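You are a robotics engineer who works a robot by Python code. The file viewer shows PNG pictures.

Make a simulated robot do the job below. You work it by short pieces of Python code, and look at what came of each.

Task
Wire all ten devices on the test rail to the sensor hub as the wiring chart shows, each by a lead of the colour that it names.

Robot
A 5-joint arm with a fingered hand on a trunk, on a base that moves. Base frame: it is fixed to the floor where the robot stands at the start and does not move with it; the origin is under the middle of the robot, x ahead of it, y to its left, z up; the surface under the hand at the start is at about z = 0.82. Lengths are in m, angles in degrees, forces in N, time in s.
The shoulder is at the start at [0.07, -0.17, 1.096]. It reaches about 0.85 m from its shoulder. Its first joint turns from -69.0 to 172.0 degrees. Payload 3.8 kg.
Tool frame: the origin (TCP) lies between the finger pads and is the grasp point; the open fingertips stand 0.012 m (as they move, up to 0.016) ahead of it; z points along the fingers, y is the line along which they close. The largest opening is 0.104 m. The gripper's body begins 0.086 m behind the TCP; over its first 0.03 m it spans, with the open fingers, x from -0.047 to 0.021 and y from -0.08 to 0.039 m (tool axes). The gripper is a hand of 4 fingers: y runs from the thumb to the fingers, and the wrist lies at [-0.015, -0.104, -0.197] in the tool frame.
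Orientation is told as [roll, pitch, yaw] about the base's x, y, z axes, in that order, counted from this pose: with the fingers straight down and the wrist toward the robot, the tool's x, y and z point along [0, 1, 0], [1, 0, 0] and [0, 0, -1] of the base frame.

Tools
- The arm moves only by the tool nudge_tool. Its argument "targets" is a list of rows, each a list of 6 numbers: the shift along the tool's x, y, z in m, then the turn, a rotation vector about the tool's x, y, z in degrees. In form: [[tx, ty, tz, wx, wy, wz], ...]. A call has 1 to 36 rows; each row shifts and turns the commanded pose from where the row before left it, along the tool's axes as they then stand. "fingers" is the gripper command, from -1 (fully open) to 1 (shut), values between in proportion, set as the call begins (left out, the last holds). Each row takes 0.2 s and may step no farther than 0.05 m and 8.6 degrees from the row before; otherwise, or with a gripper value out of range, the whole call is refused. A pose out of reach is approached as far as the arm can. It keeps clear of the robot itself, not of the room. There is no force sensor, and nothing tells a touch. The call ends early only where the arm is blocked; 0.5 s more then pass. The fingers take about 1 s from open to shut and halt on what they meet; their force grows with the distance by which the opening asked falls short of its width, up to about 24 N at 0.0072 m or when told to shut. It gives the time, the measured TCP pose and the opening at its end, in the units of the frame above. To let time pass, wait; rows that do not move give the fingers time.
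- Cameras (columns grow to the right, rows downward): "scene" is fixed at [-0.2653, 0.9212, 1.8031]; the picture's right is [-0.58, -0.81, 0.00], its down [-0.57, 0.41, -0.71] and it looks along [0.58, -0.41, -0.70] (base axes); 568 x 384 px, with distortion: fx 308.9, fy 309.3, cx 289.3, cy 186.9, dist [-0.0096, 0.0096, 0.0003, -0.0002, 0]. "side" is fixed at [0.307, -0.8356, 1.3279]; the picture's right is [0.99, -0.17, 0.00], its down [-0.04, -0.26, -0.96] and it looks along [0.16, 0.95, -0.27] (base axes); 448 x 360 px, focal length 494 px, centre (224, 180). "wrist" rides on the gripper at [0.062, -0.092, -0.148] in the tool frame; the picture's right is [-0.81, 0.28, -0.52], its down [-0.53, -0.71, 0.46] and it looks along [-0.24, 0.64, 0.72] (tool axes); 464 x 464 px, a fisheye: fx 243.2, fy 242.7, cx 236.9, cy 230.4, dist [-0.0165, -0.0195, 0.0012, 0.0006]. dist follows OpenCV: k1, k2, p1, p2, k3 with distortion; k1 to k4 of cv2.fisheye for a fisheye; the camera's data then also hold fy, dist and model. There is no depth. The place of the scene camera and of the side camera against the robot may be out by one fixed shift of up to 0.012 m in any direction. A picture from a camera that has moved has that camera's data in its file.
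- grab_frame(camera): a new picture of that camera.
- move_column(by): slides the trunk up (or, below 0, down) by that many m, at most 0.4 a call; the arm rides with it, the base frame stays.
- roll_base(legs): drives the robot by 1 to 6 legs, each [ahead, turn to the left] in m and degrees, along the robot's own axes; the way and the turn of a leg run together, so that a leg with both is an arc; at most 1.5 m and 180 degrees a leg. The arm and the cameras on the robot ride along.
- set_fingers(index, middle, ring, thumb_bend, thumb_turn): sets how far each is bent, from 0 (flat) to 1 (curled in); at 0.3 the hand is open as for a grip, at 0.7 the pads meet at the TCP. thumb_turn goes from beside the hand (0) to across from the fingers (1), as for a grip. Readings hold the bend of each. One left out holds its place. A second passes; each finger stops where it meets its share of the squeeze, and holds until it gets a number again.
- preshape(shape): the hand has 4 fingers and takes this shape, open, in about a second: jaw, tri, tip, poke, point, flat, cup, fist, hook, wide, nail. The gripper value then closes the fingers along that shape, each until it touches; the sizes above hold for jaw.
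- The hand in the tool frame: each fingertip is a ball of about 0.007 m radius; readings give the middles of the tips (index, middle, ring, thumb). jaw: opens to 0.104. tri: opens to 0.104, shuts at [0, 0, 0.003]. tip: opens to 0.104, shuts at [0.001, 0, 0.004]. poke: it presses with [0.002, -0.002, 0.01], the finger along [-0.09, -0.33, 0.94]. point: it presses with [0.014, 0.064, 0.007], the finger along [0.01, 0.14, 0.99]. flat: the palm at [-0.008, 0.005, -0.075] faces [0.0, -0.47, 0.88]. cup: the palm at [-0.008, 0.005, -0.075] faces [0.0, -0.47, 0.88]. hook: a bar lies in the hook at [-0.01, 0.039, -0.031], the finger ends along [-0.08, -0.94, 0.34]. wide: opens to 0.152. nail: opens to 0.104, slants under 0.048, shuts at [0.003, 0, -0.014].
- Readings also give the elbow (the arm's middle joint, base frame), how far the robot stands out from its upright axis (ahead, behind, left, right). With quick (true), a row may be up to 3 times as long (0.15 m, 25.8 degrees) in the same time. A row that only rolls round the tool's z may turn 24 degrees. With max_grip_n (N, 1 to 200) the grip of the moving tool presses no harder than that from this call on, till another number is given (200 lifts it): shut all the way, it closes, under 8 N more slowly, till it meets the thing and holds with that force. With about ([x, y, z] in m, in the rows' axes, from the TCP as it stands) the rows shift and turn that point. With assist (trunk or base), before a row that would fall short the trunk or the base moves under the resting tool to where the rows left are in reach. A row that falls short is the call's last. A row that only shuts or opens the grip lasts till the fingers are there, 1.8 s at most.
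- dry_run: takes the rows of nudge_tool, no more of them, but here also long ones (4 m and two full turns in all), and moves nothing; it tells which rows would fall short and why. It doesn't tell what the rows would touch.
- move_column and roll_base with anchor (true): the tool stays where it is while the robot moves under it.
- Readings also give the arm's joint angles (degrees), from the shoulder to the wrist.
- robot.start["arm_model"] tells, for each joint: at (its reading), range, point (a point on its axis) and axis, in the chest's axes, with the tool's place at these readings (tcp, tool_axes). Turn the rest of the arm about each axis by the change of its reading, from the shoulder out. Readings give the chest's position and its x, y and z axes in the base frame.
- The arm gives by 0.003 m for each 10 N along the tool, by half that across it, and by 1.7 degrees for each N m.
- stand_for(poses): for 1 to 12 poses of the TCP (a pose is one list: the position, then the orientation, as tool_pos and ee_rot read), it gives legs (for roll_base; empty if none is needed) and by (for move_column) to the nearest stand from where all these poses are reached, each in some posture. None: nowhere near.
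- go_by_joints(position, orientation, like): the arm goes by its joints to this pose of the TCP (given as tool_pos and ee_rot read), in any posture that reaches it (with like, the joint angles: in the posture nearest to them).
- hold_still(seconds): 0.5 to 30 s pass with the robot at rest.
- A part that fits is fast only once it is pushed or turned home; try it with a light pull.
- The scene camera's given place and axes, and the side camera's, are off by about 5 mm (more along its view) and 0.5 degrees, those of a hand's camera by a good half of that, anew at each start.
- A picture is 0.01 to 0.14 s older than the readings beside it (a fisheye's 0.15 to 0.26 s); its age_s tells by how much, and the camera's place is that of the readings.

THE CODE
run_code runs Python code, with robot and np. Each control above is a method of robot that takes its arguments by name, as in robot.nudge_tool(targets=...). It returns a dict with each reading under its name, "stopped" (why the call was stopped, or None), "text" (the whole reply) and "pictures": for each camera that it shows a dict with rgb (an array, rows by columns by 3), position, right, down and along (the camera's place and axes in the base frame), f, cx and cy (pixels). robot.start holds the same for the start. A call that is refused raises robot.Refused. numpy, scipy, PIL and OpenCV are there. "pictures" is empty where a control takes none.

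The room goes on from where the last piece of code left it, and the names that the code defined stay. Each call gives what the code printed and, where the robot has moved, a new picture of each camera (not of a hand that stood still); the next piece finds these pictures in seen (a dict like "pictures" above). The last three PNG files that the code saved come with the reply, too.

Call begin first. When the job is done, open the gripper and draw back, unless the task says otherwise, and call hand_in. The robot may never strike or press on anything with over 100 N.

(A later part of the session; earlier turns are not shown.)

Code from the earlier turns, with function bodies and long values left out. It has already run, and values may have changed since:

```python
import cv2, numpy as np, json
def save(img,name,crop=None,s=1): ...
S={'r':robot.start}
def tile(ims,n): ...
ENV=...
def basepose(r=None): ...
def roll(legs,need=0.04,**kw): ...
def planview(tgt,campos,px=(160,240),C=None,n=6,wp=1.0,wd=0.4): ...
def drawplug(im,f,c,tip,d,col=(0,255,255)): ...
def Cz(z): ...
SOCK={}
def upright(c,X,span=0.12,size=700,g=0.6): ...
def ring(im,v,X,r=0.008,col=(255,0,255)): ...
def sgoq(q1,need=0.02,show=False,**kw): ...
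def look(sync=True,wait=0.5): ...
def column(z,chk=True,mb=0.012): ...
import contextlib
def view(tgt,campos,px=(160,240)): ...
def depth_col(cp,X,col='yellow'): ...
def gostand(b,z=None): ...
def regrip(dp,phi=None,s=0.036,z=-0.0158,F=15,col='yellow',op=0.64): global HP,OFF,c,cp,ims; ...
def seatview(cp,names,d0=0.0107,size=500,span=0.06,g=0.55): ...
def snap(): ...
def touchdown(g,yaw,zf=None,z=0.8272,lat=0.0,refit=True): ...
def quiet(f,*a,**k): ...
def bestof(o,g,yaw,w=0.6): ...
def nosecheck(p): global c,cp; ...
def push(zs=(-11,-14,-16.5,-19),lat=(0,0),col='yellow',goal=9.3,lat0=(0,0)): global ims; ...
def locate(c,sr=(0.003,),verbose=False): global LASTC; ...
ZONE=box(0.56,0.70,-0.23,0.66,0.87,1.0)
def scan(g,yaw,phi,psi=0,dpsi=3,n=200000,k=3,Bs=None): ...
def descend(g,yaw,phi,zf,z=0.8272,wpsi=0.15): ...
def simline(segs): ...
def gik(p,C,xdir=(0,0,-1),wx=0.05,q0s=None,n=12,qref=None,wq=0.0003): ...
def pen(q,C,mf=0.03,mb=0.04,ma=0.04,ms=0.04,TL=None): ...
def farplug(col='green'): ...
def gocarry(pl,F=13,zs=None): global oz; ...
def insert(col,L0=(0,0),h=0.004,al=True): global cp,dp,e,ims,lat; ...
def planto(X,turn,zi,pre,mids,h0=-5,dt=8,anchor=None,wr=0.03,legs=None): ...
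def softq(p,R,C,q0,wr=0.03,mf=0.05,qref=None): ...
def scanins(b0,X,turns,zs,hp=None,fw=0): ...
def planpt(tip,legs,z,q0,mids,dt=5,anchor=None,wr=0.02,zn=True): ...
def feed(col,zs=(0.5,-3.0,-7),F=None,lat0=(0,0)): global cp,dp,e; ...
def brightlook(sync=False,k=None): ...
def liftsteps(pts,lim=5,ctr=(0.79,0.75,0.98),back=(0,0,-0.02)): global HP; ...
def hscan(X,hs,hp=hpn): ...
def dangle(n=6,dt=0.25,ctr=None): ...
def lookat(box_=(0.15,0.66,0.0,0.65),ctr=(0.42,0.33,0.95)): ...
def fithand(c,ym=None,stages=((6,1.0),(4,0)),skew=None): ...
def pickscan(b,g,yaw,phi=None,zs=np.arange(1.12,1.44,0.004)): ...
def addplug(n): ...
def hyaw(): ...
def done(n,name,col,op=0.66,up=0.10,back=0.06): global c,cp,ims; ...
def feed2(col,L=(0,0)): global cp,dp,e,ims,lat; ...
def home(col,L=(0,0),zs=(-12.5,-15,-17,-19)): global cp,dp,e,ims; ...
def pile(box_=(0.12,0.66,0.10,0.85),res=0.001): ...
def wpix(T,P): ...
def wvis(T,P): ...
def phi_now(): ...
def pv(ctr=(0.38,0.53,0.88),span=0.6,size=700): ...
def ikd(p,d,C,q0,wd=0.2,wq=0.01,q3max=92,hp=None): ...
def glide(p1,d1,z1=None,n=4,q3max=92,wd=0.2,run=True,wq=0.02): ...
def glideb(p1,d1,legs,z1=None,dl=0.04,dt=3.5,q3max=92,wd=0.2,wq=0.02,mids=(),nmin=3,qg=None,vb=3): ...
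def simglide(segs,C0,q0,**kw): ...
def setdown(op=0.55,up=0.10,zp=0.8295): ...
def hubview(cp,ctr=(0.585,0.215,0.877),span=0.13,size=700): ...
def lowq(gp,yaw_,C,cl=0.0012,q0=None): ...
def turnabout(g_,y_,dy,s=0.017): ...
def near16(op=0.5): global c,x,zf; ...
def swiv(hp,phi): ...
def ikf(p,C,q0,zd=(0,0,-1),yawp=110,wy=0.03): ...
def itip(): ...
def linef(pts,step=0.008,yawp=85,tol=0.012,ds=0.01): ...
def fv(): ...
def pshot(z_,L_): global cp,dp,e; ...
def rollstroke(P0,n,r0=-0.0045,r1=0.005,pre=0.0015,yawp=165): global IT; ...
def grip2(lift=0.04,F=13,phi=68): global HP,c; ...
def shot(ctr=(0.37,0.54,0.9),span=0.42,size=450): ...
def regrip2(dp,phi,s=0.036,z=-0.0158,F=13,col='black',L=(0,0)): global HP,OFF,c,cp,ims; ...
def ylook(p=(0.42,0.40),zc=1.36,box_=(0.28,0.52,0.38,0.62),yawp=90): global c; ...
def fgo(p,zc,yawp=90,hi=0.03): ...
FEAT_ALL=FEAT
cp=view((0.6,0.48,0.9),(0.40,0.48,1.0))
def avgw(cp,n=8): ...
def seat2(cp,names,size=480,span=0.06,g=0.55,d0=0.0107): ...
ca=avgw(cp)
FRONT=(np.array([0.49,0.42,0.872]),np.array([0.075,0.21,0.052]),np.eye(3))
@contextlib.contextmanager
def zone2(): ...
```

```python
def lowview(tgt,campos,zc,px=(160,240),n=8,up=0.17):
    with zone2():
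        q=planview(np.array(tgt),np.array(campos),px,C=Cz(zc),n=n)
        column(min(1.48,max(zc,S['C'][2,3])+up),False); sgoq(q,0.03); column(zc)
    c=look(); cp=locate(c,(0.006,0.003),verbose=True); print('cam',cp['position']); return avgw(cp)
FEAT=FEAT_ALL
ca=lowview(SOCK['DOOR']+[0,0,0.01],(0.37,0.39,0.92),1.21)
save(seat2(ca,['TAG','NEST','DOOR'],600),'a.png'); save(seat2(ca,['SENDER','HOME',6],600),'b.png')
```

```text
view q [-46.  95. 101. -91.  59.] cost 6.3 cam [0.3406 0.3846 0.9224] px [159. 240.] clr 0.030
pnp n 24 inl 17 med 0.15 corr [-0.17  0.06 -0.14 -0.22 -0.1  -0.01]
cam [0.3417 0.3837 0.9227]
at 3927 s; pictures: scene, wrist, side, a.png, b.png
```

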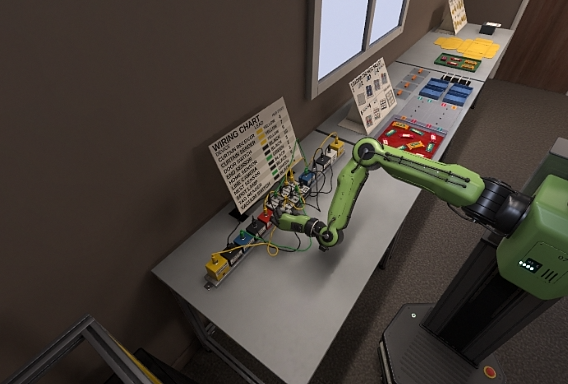

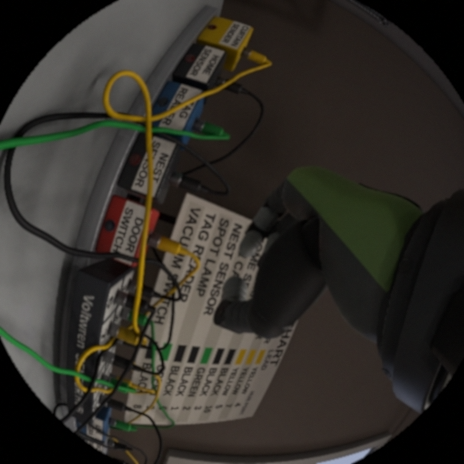

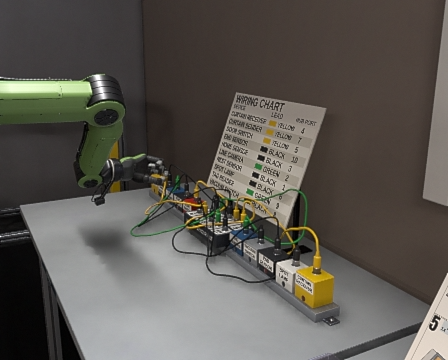

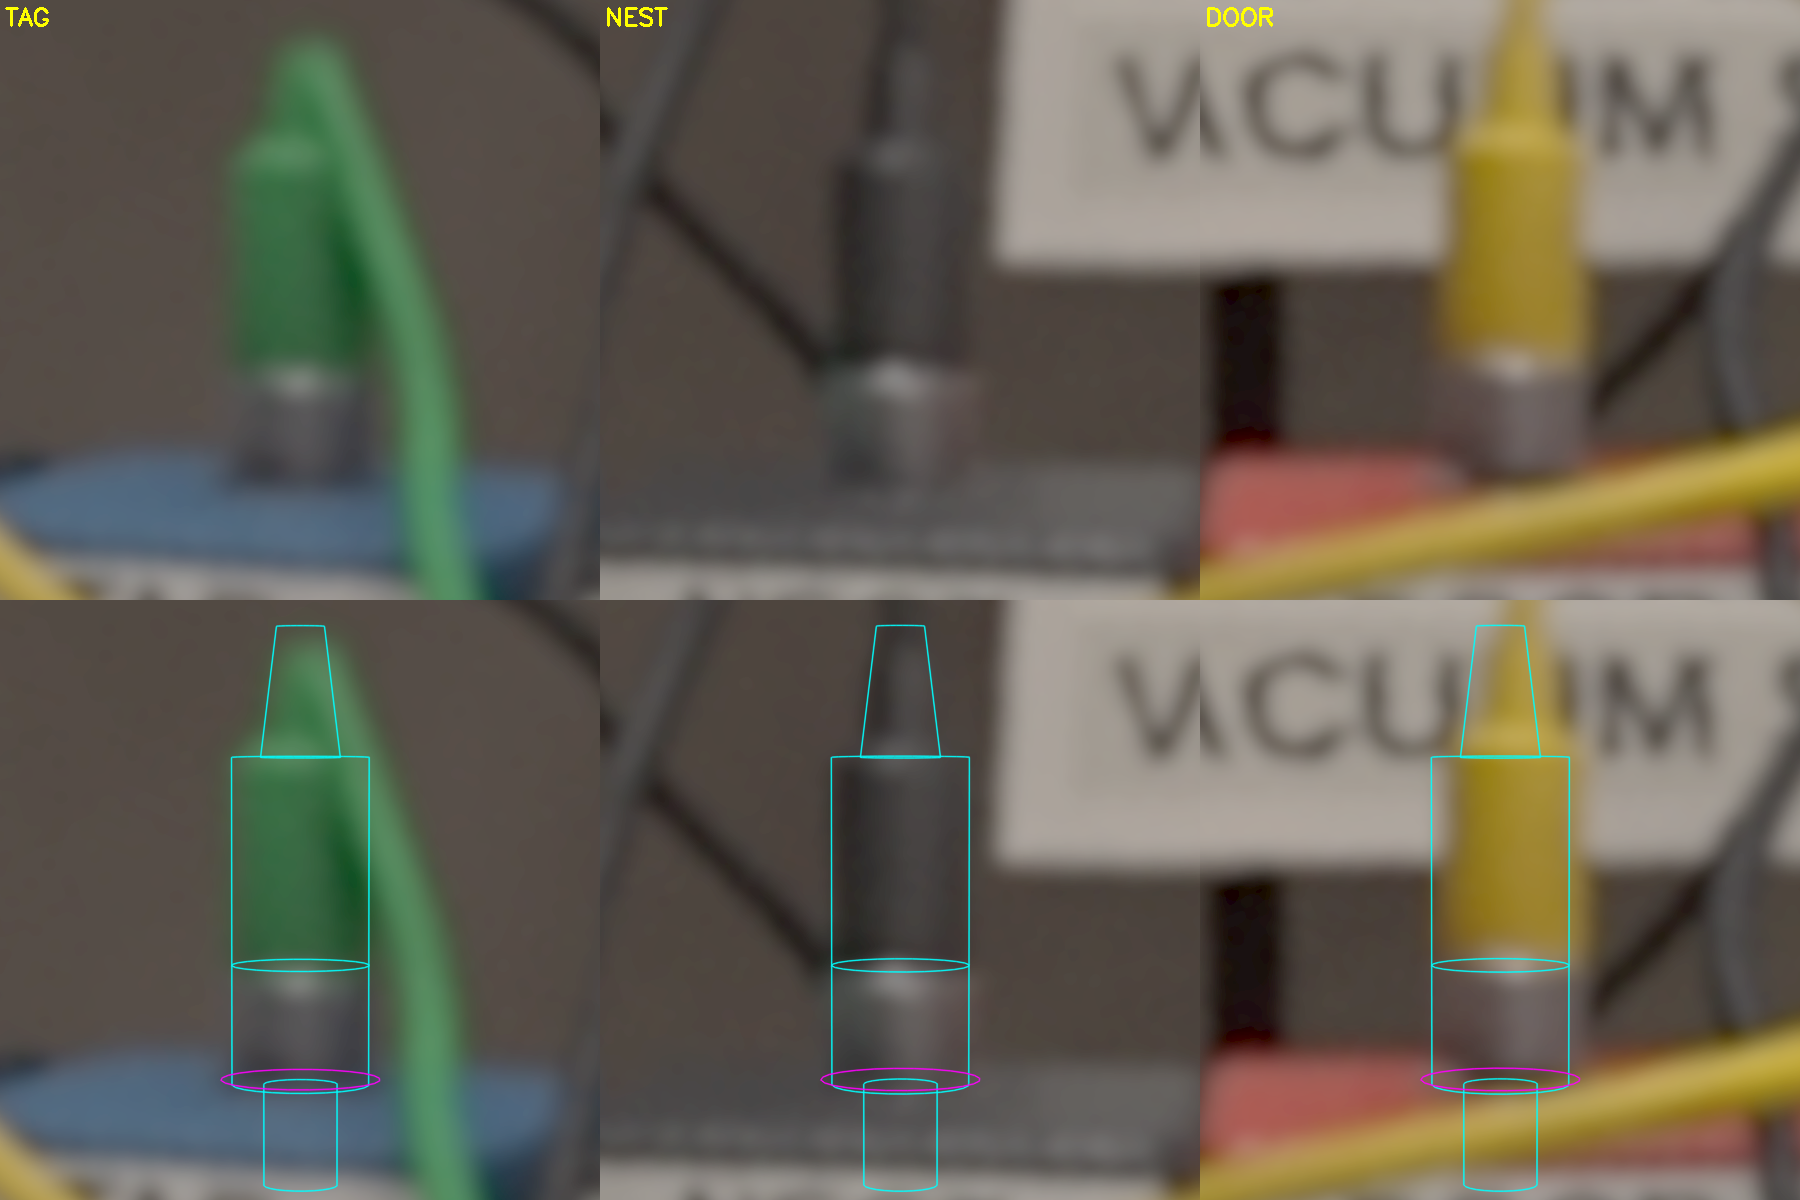

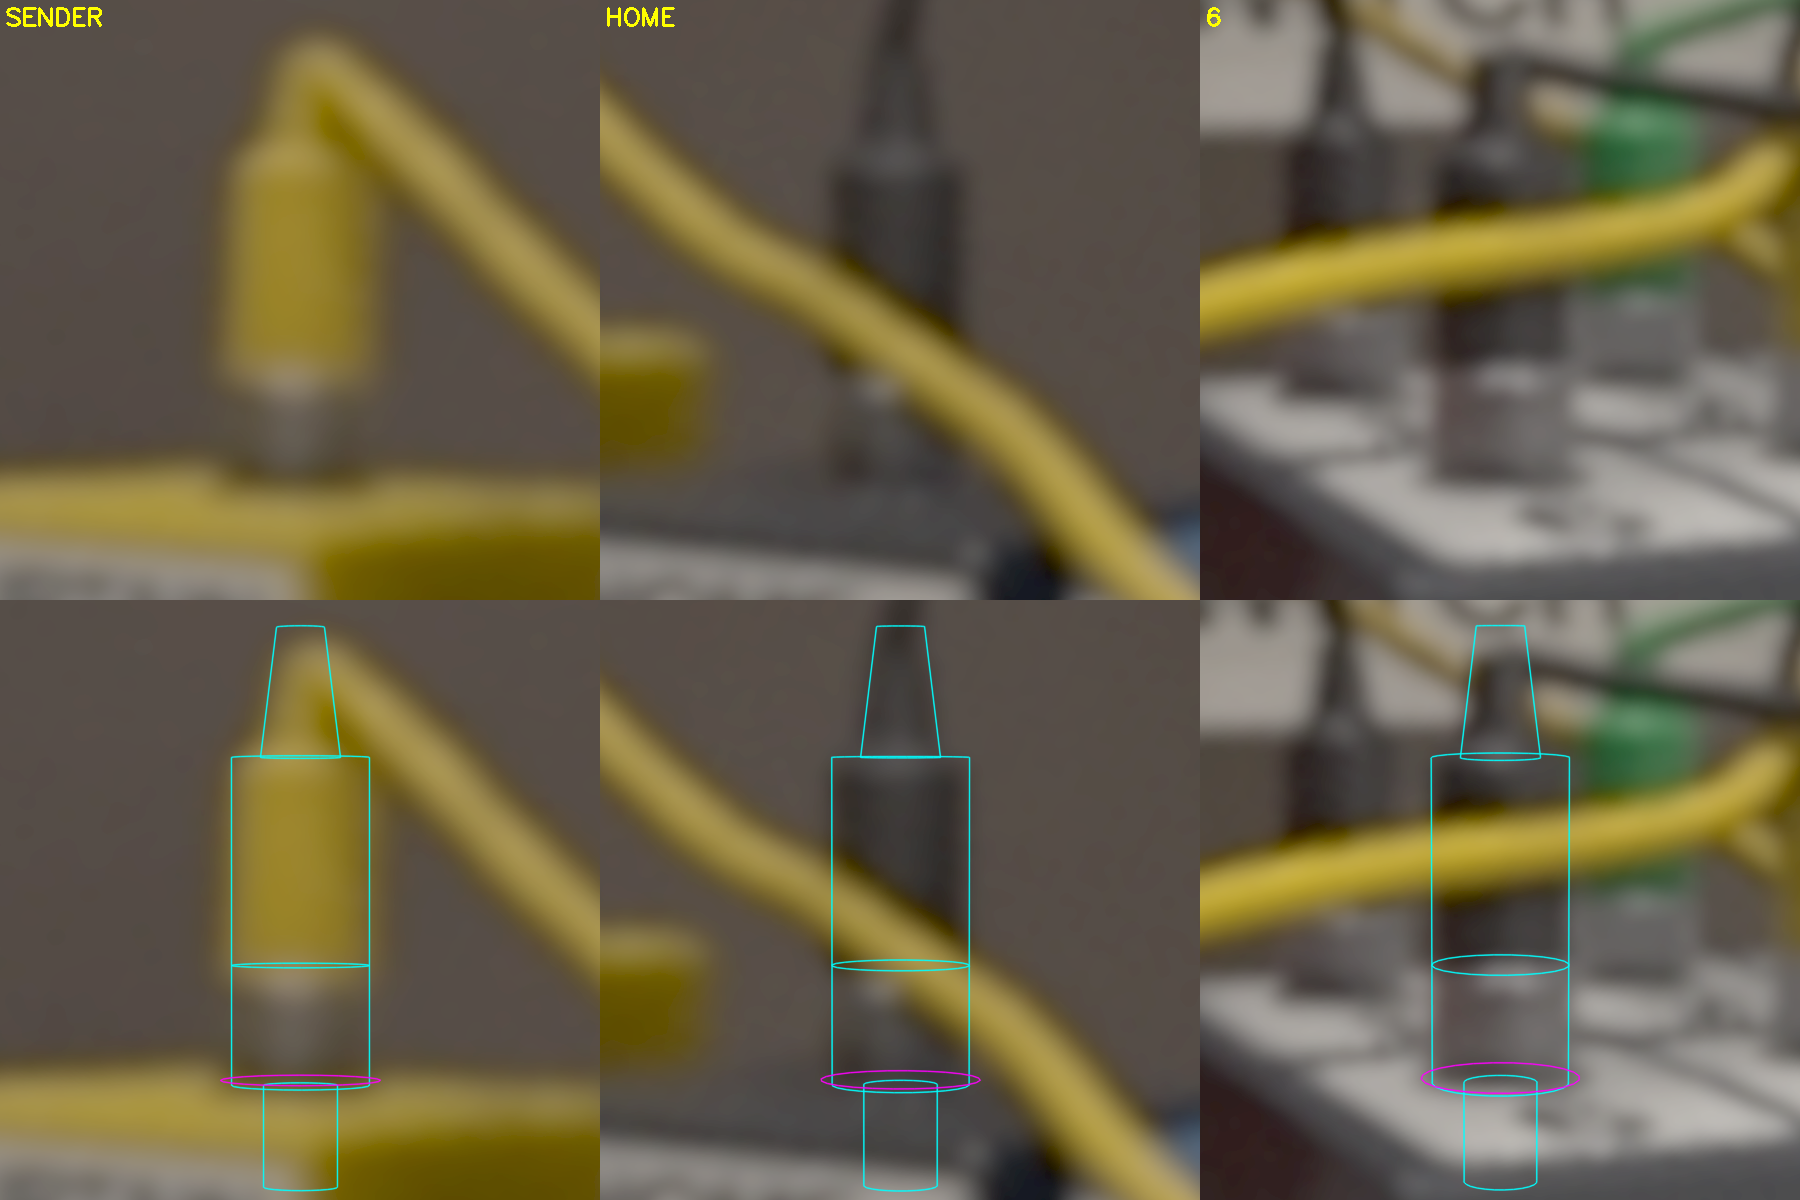

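```python
save(seat2(ca,[1,2,7],600),'a.png'); save(upright(ca,np.array([0.6,0.22,0.89]),0.2,1400,0.55)['rgb'][300:1100],'b.png')
```

```text
at 3927 s; pictures: a.png, b.png
```

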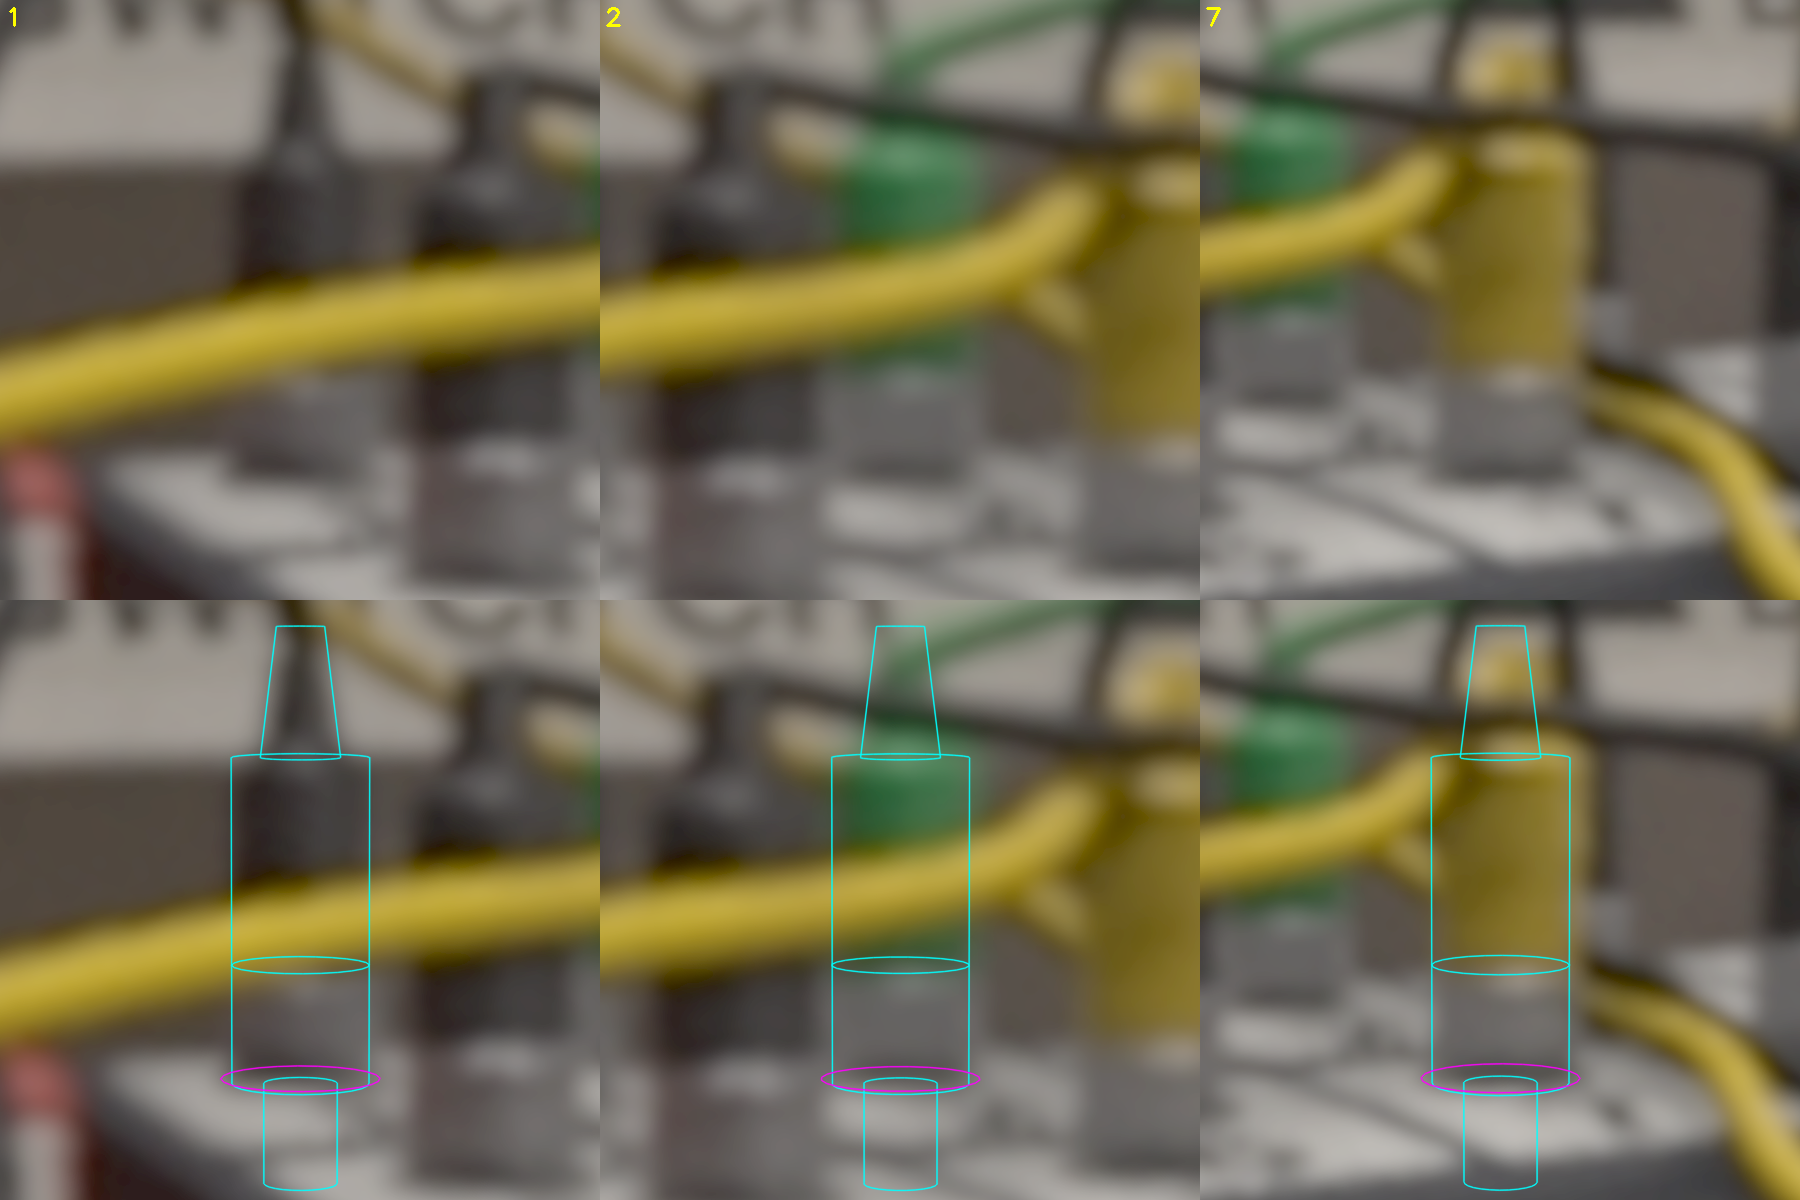

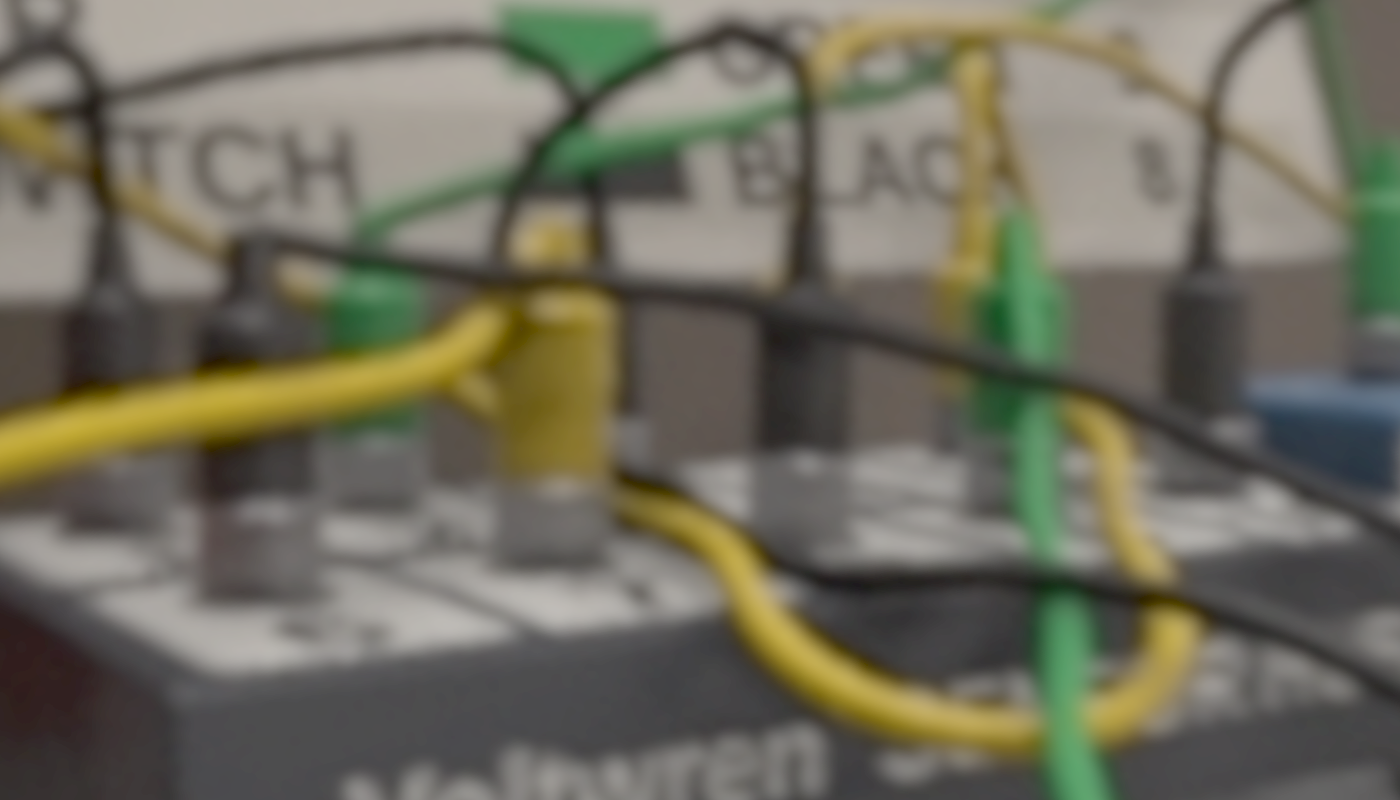

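```python
FRONT=(np.array([0.49,0.22,0.872]),np.array([0.075,0.41,0.052]),np.eye(3))
column(1.36,False)
with zone2(): roll([[0,6],[-0.19,0]],0.04)
print(basepose())
ca=lowview(np.array([0.61,0.19,0.885]),(0.36,0.20,0.93),1.21,up=0.0)
save(seat2(ca,[3,4,5],600),'a.png'); save(seat2(ca,[8,9,10],600),'b.png'); save(upright(ca,np.array([0.6,0.21,0.89]),0.24,1400,0.55)['rgb'][300:1100],'c.png')
```

```text
legs [[0.0, 6.0], [-0.19, 0.0]] clear 0.124 free 0.093 end [-0.2273 -0.04   87.815 ]
t 3931.1 stop None tcp [0.4863 0.2518 1.1168] open 0.0207 q [-45.6  94.8 101.2 -91.3  58.9] chest [-0.2265 -0.0384  1.3581] hd 87.88
[-0.2265 -0.0384 87.8812  1.3581]
view q [-35.  86.  95. -93.  42.] cost 12.8 cam [0.3394 0.2399 0.9252] px [148. 233.] clr 0.030
pnp n 13 inl 9 med 0.29 corr [-0.48 -0.67 -0.96  0.03 -0.   -0.  ]
cam [0.3387 0.2371 0.926 ]
at 3935 s; pictures: scene, wrist, side, a.png, b.png, c.png
```

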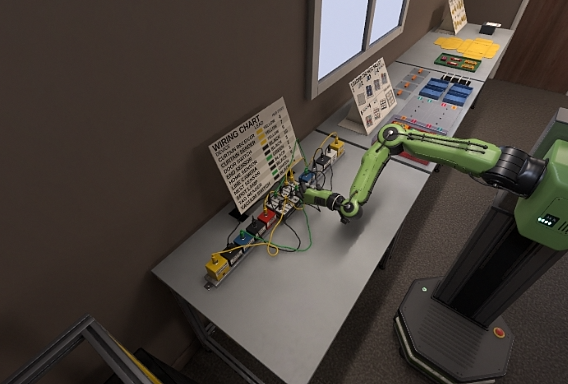

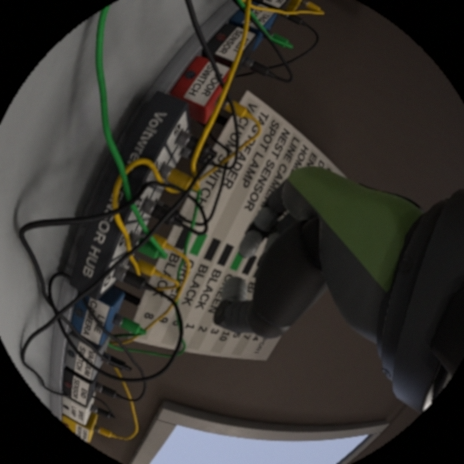

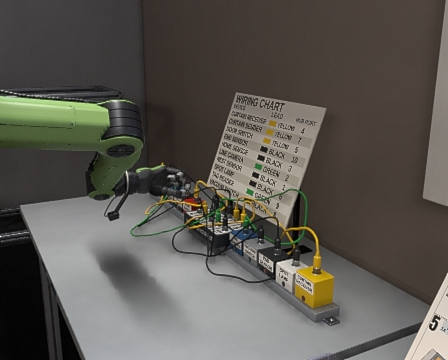

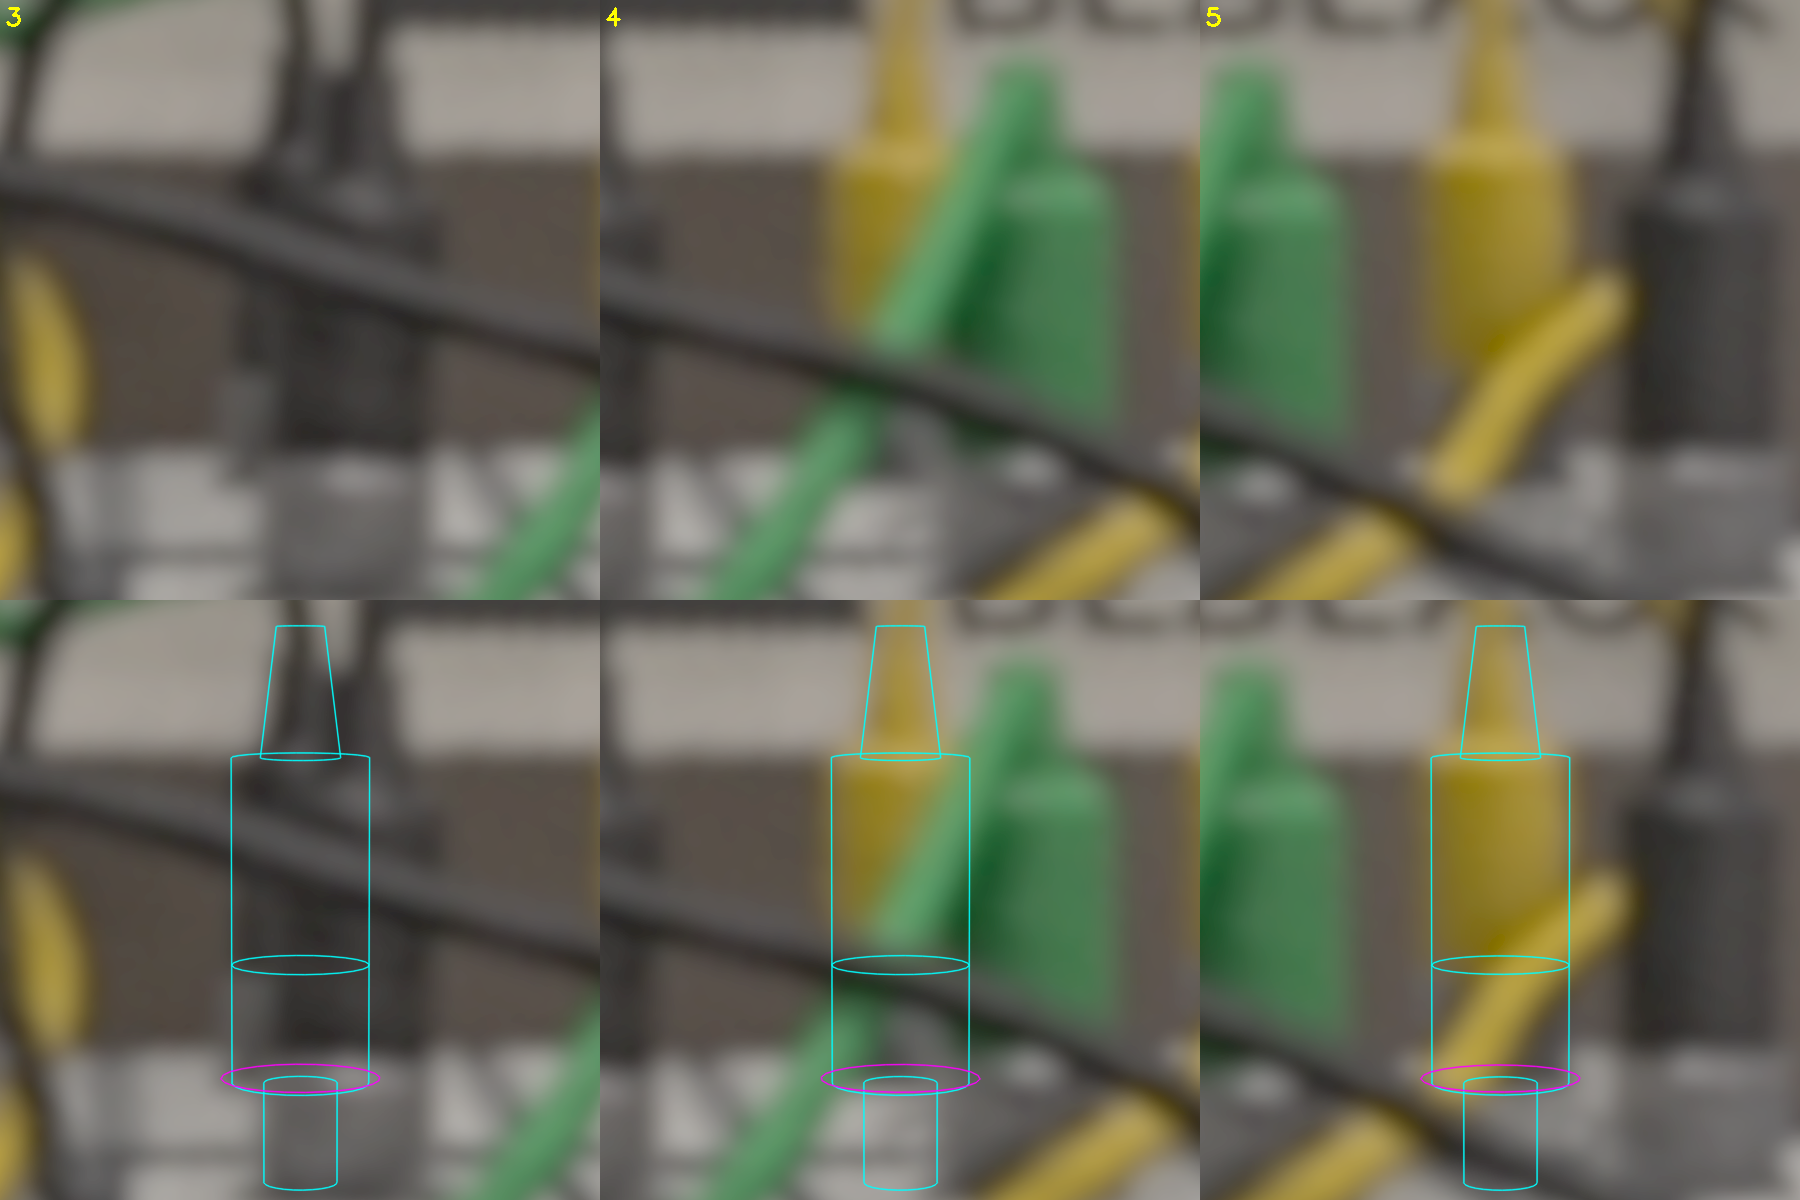

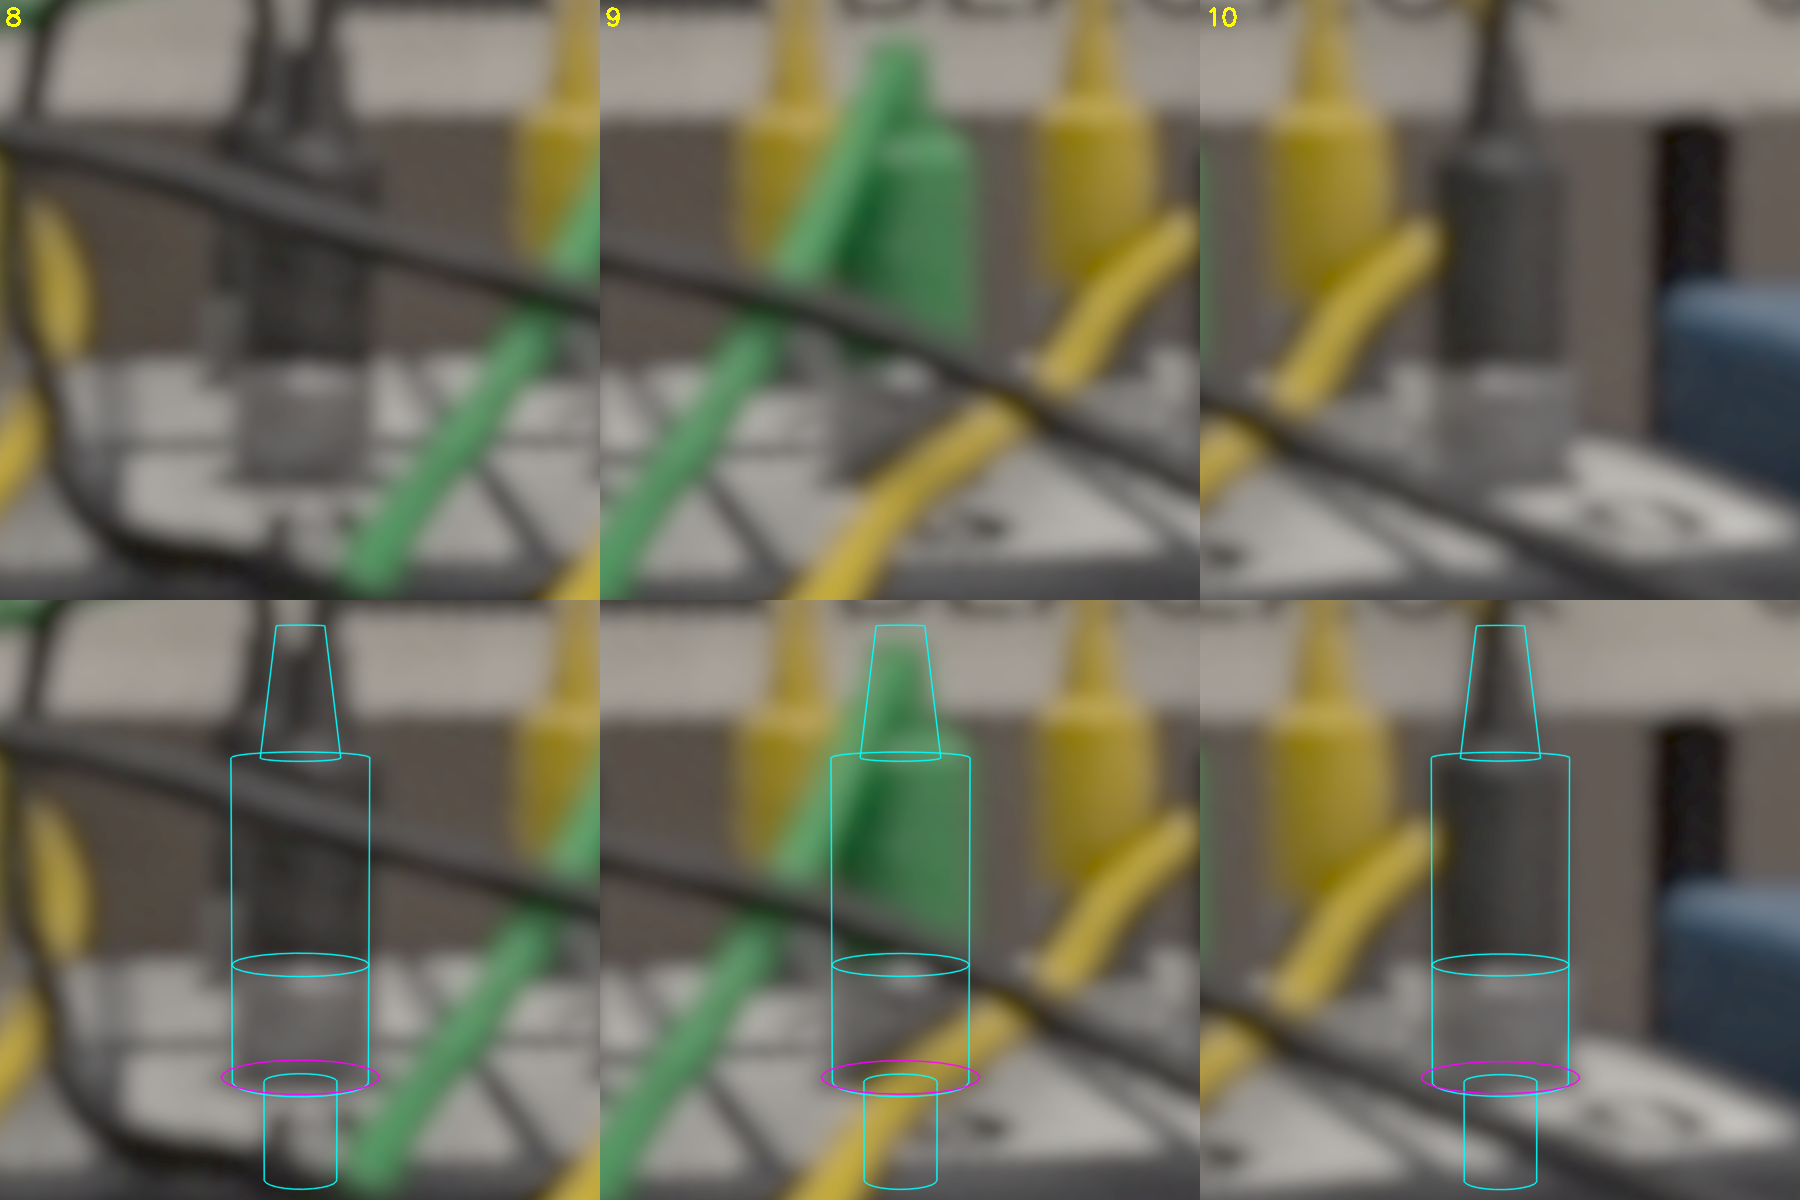

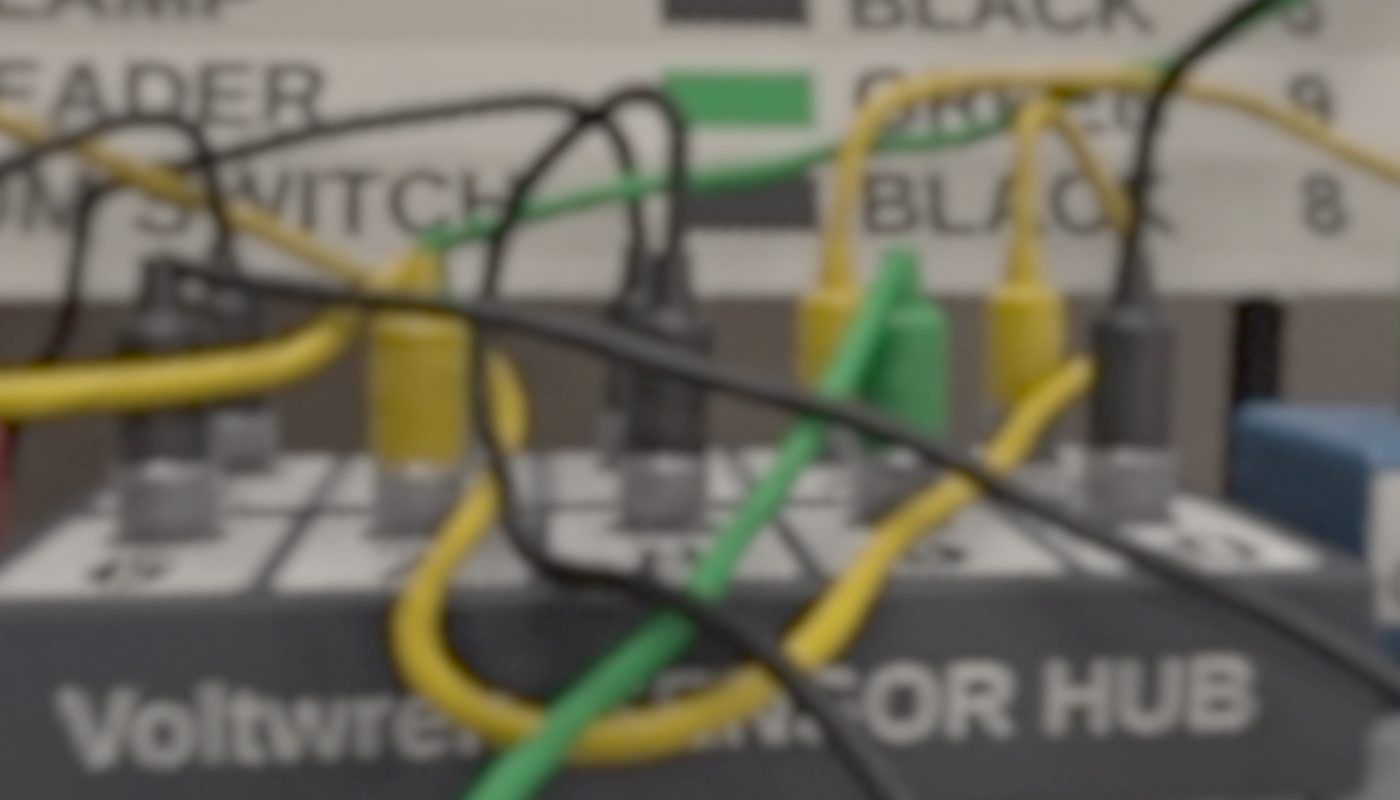

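```python
column(1.36,False)
with zone2(): roll([[-0.26,0]],0.04)
print(basepose())
ca=lowview(np.array([0.60,-0.06,0.895]),(0.35,-0.03,0.93),1.21,up=0.0)
save(seat2(ca,['CAM','VAC','END'],600),'a.png'); save(seat2(ca,['SPOT','RECV',5],600),'b.png'); save(upright(ca,np.array([0.6,-0.03,0.885]),0.46,1600,0.55)['rgb'][450:1250],'c.png')
```

```text
legs [[-0.26, 0.0]] clear 0.120 free 0.044 end [-0.236  -0.3013 87.8686]
t 3939.7 stop None tcp [ 0.5051 -0.0531  1.1205] open 0.0207 q [-35.9  86.   94.6 -92.9  42.8] chest [-0.2374 -0.2996  1.3607] hd 87.80
[-0.2374 -0.2996 87.8033  1.3607]
view q [-36.  87.  92. -89.  44.] cost 1.4 cam [ 0.3392 -0.02    0.9254] px [157. 238.] clr 0.030
pnp n 18 inl 17 med 0.11 corr [-1.42 -2.06 -1.88 -0.08 -0.07  0.01]
cam [ 0.3386 -0.0243  0.9238]
at 3944 s; pictures: scene, wrist, side, a.png, b.png, c.png
```

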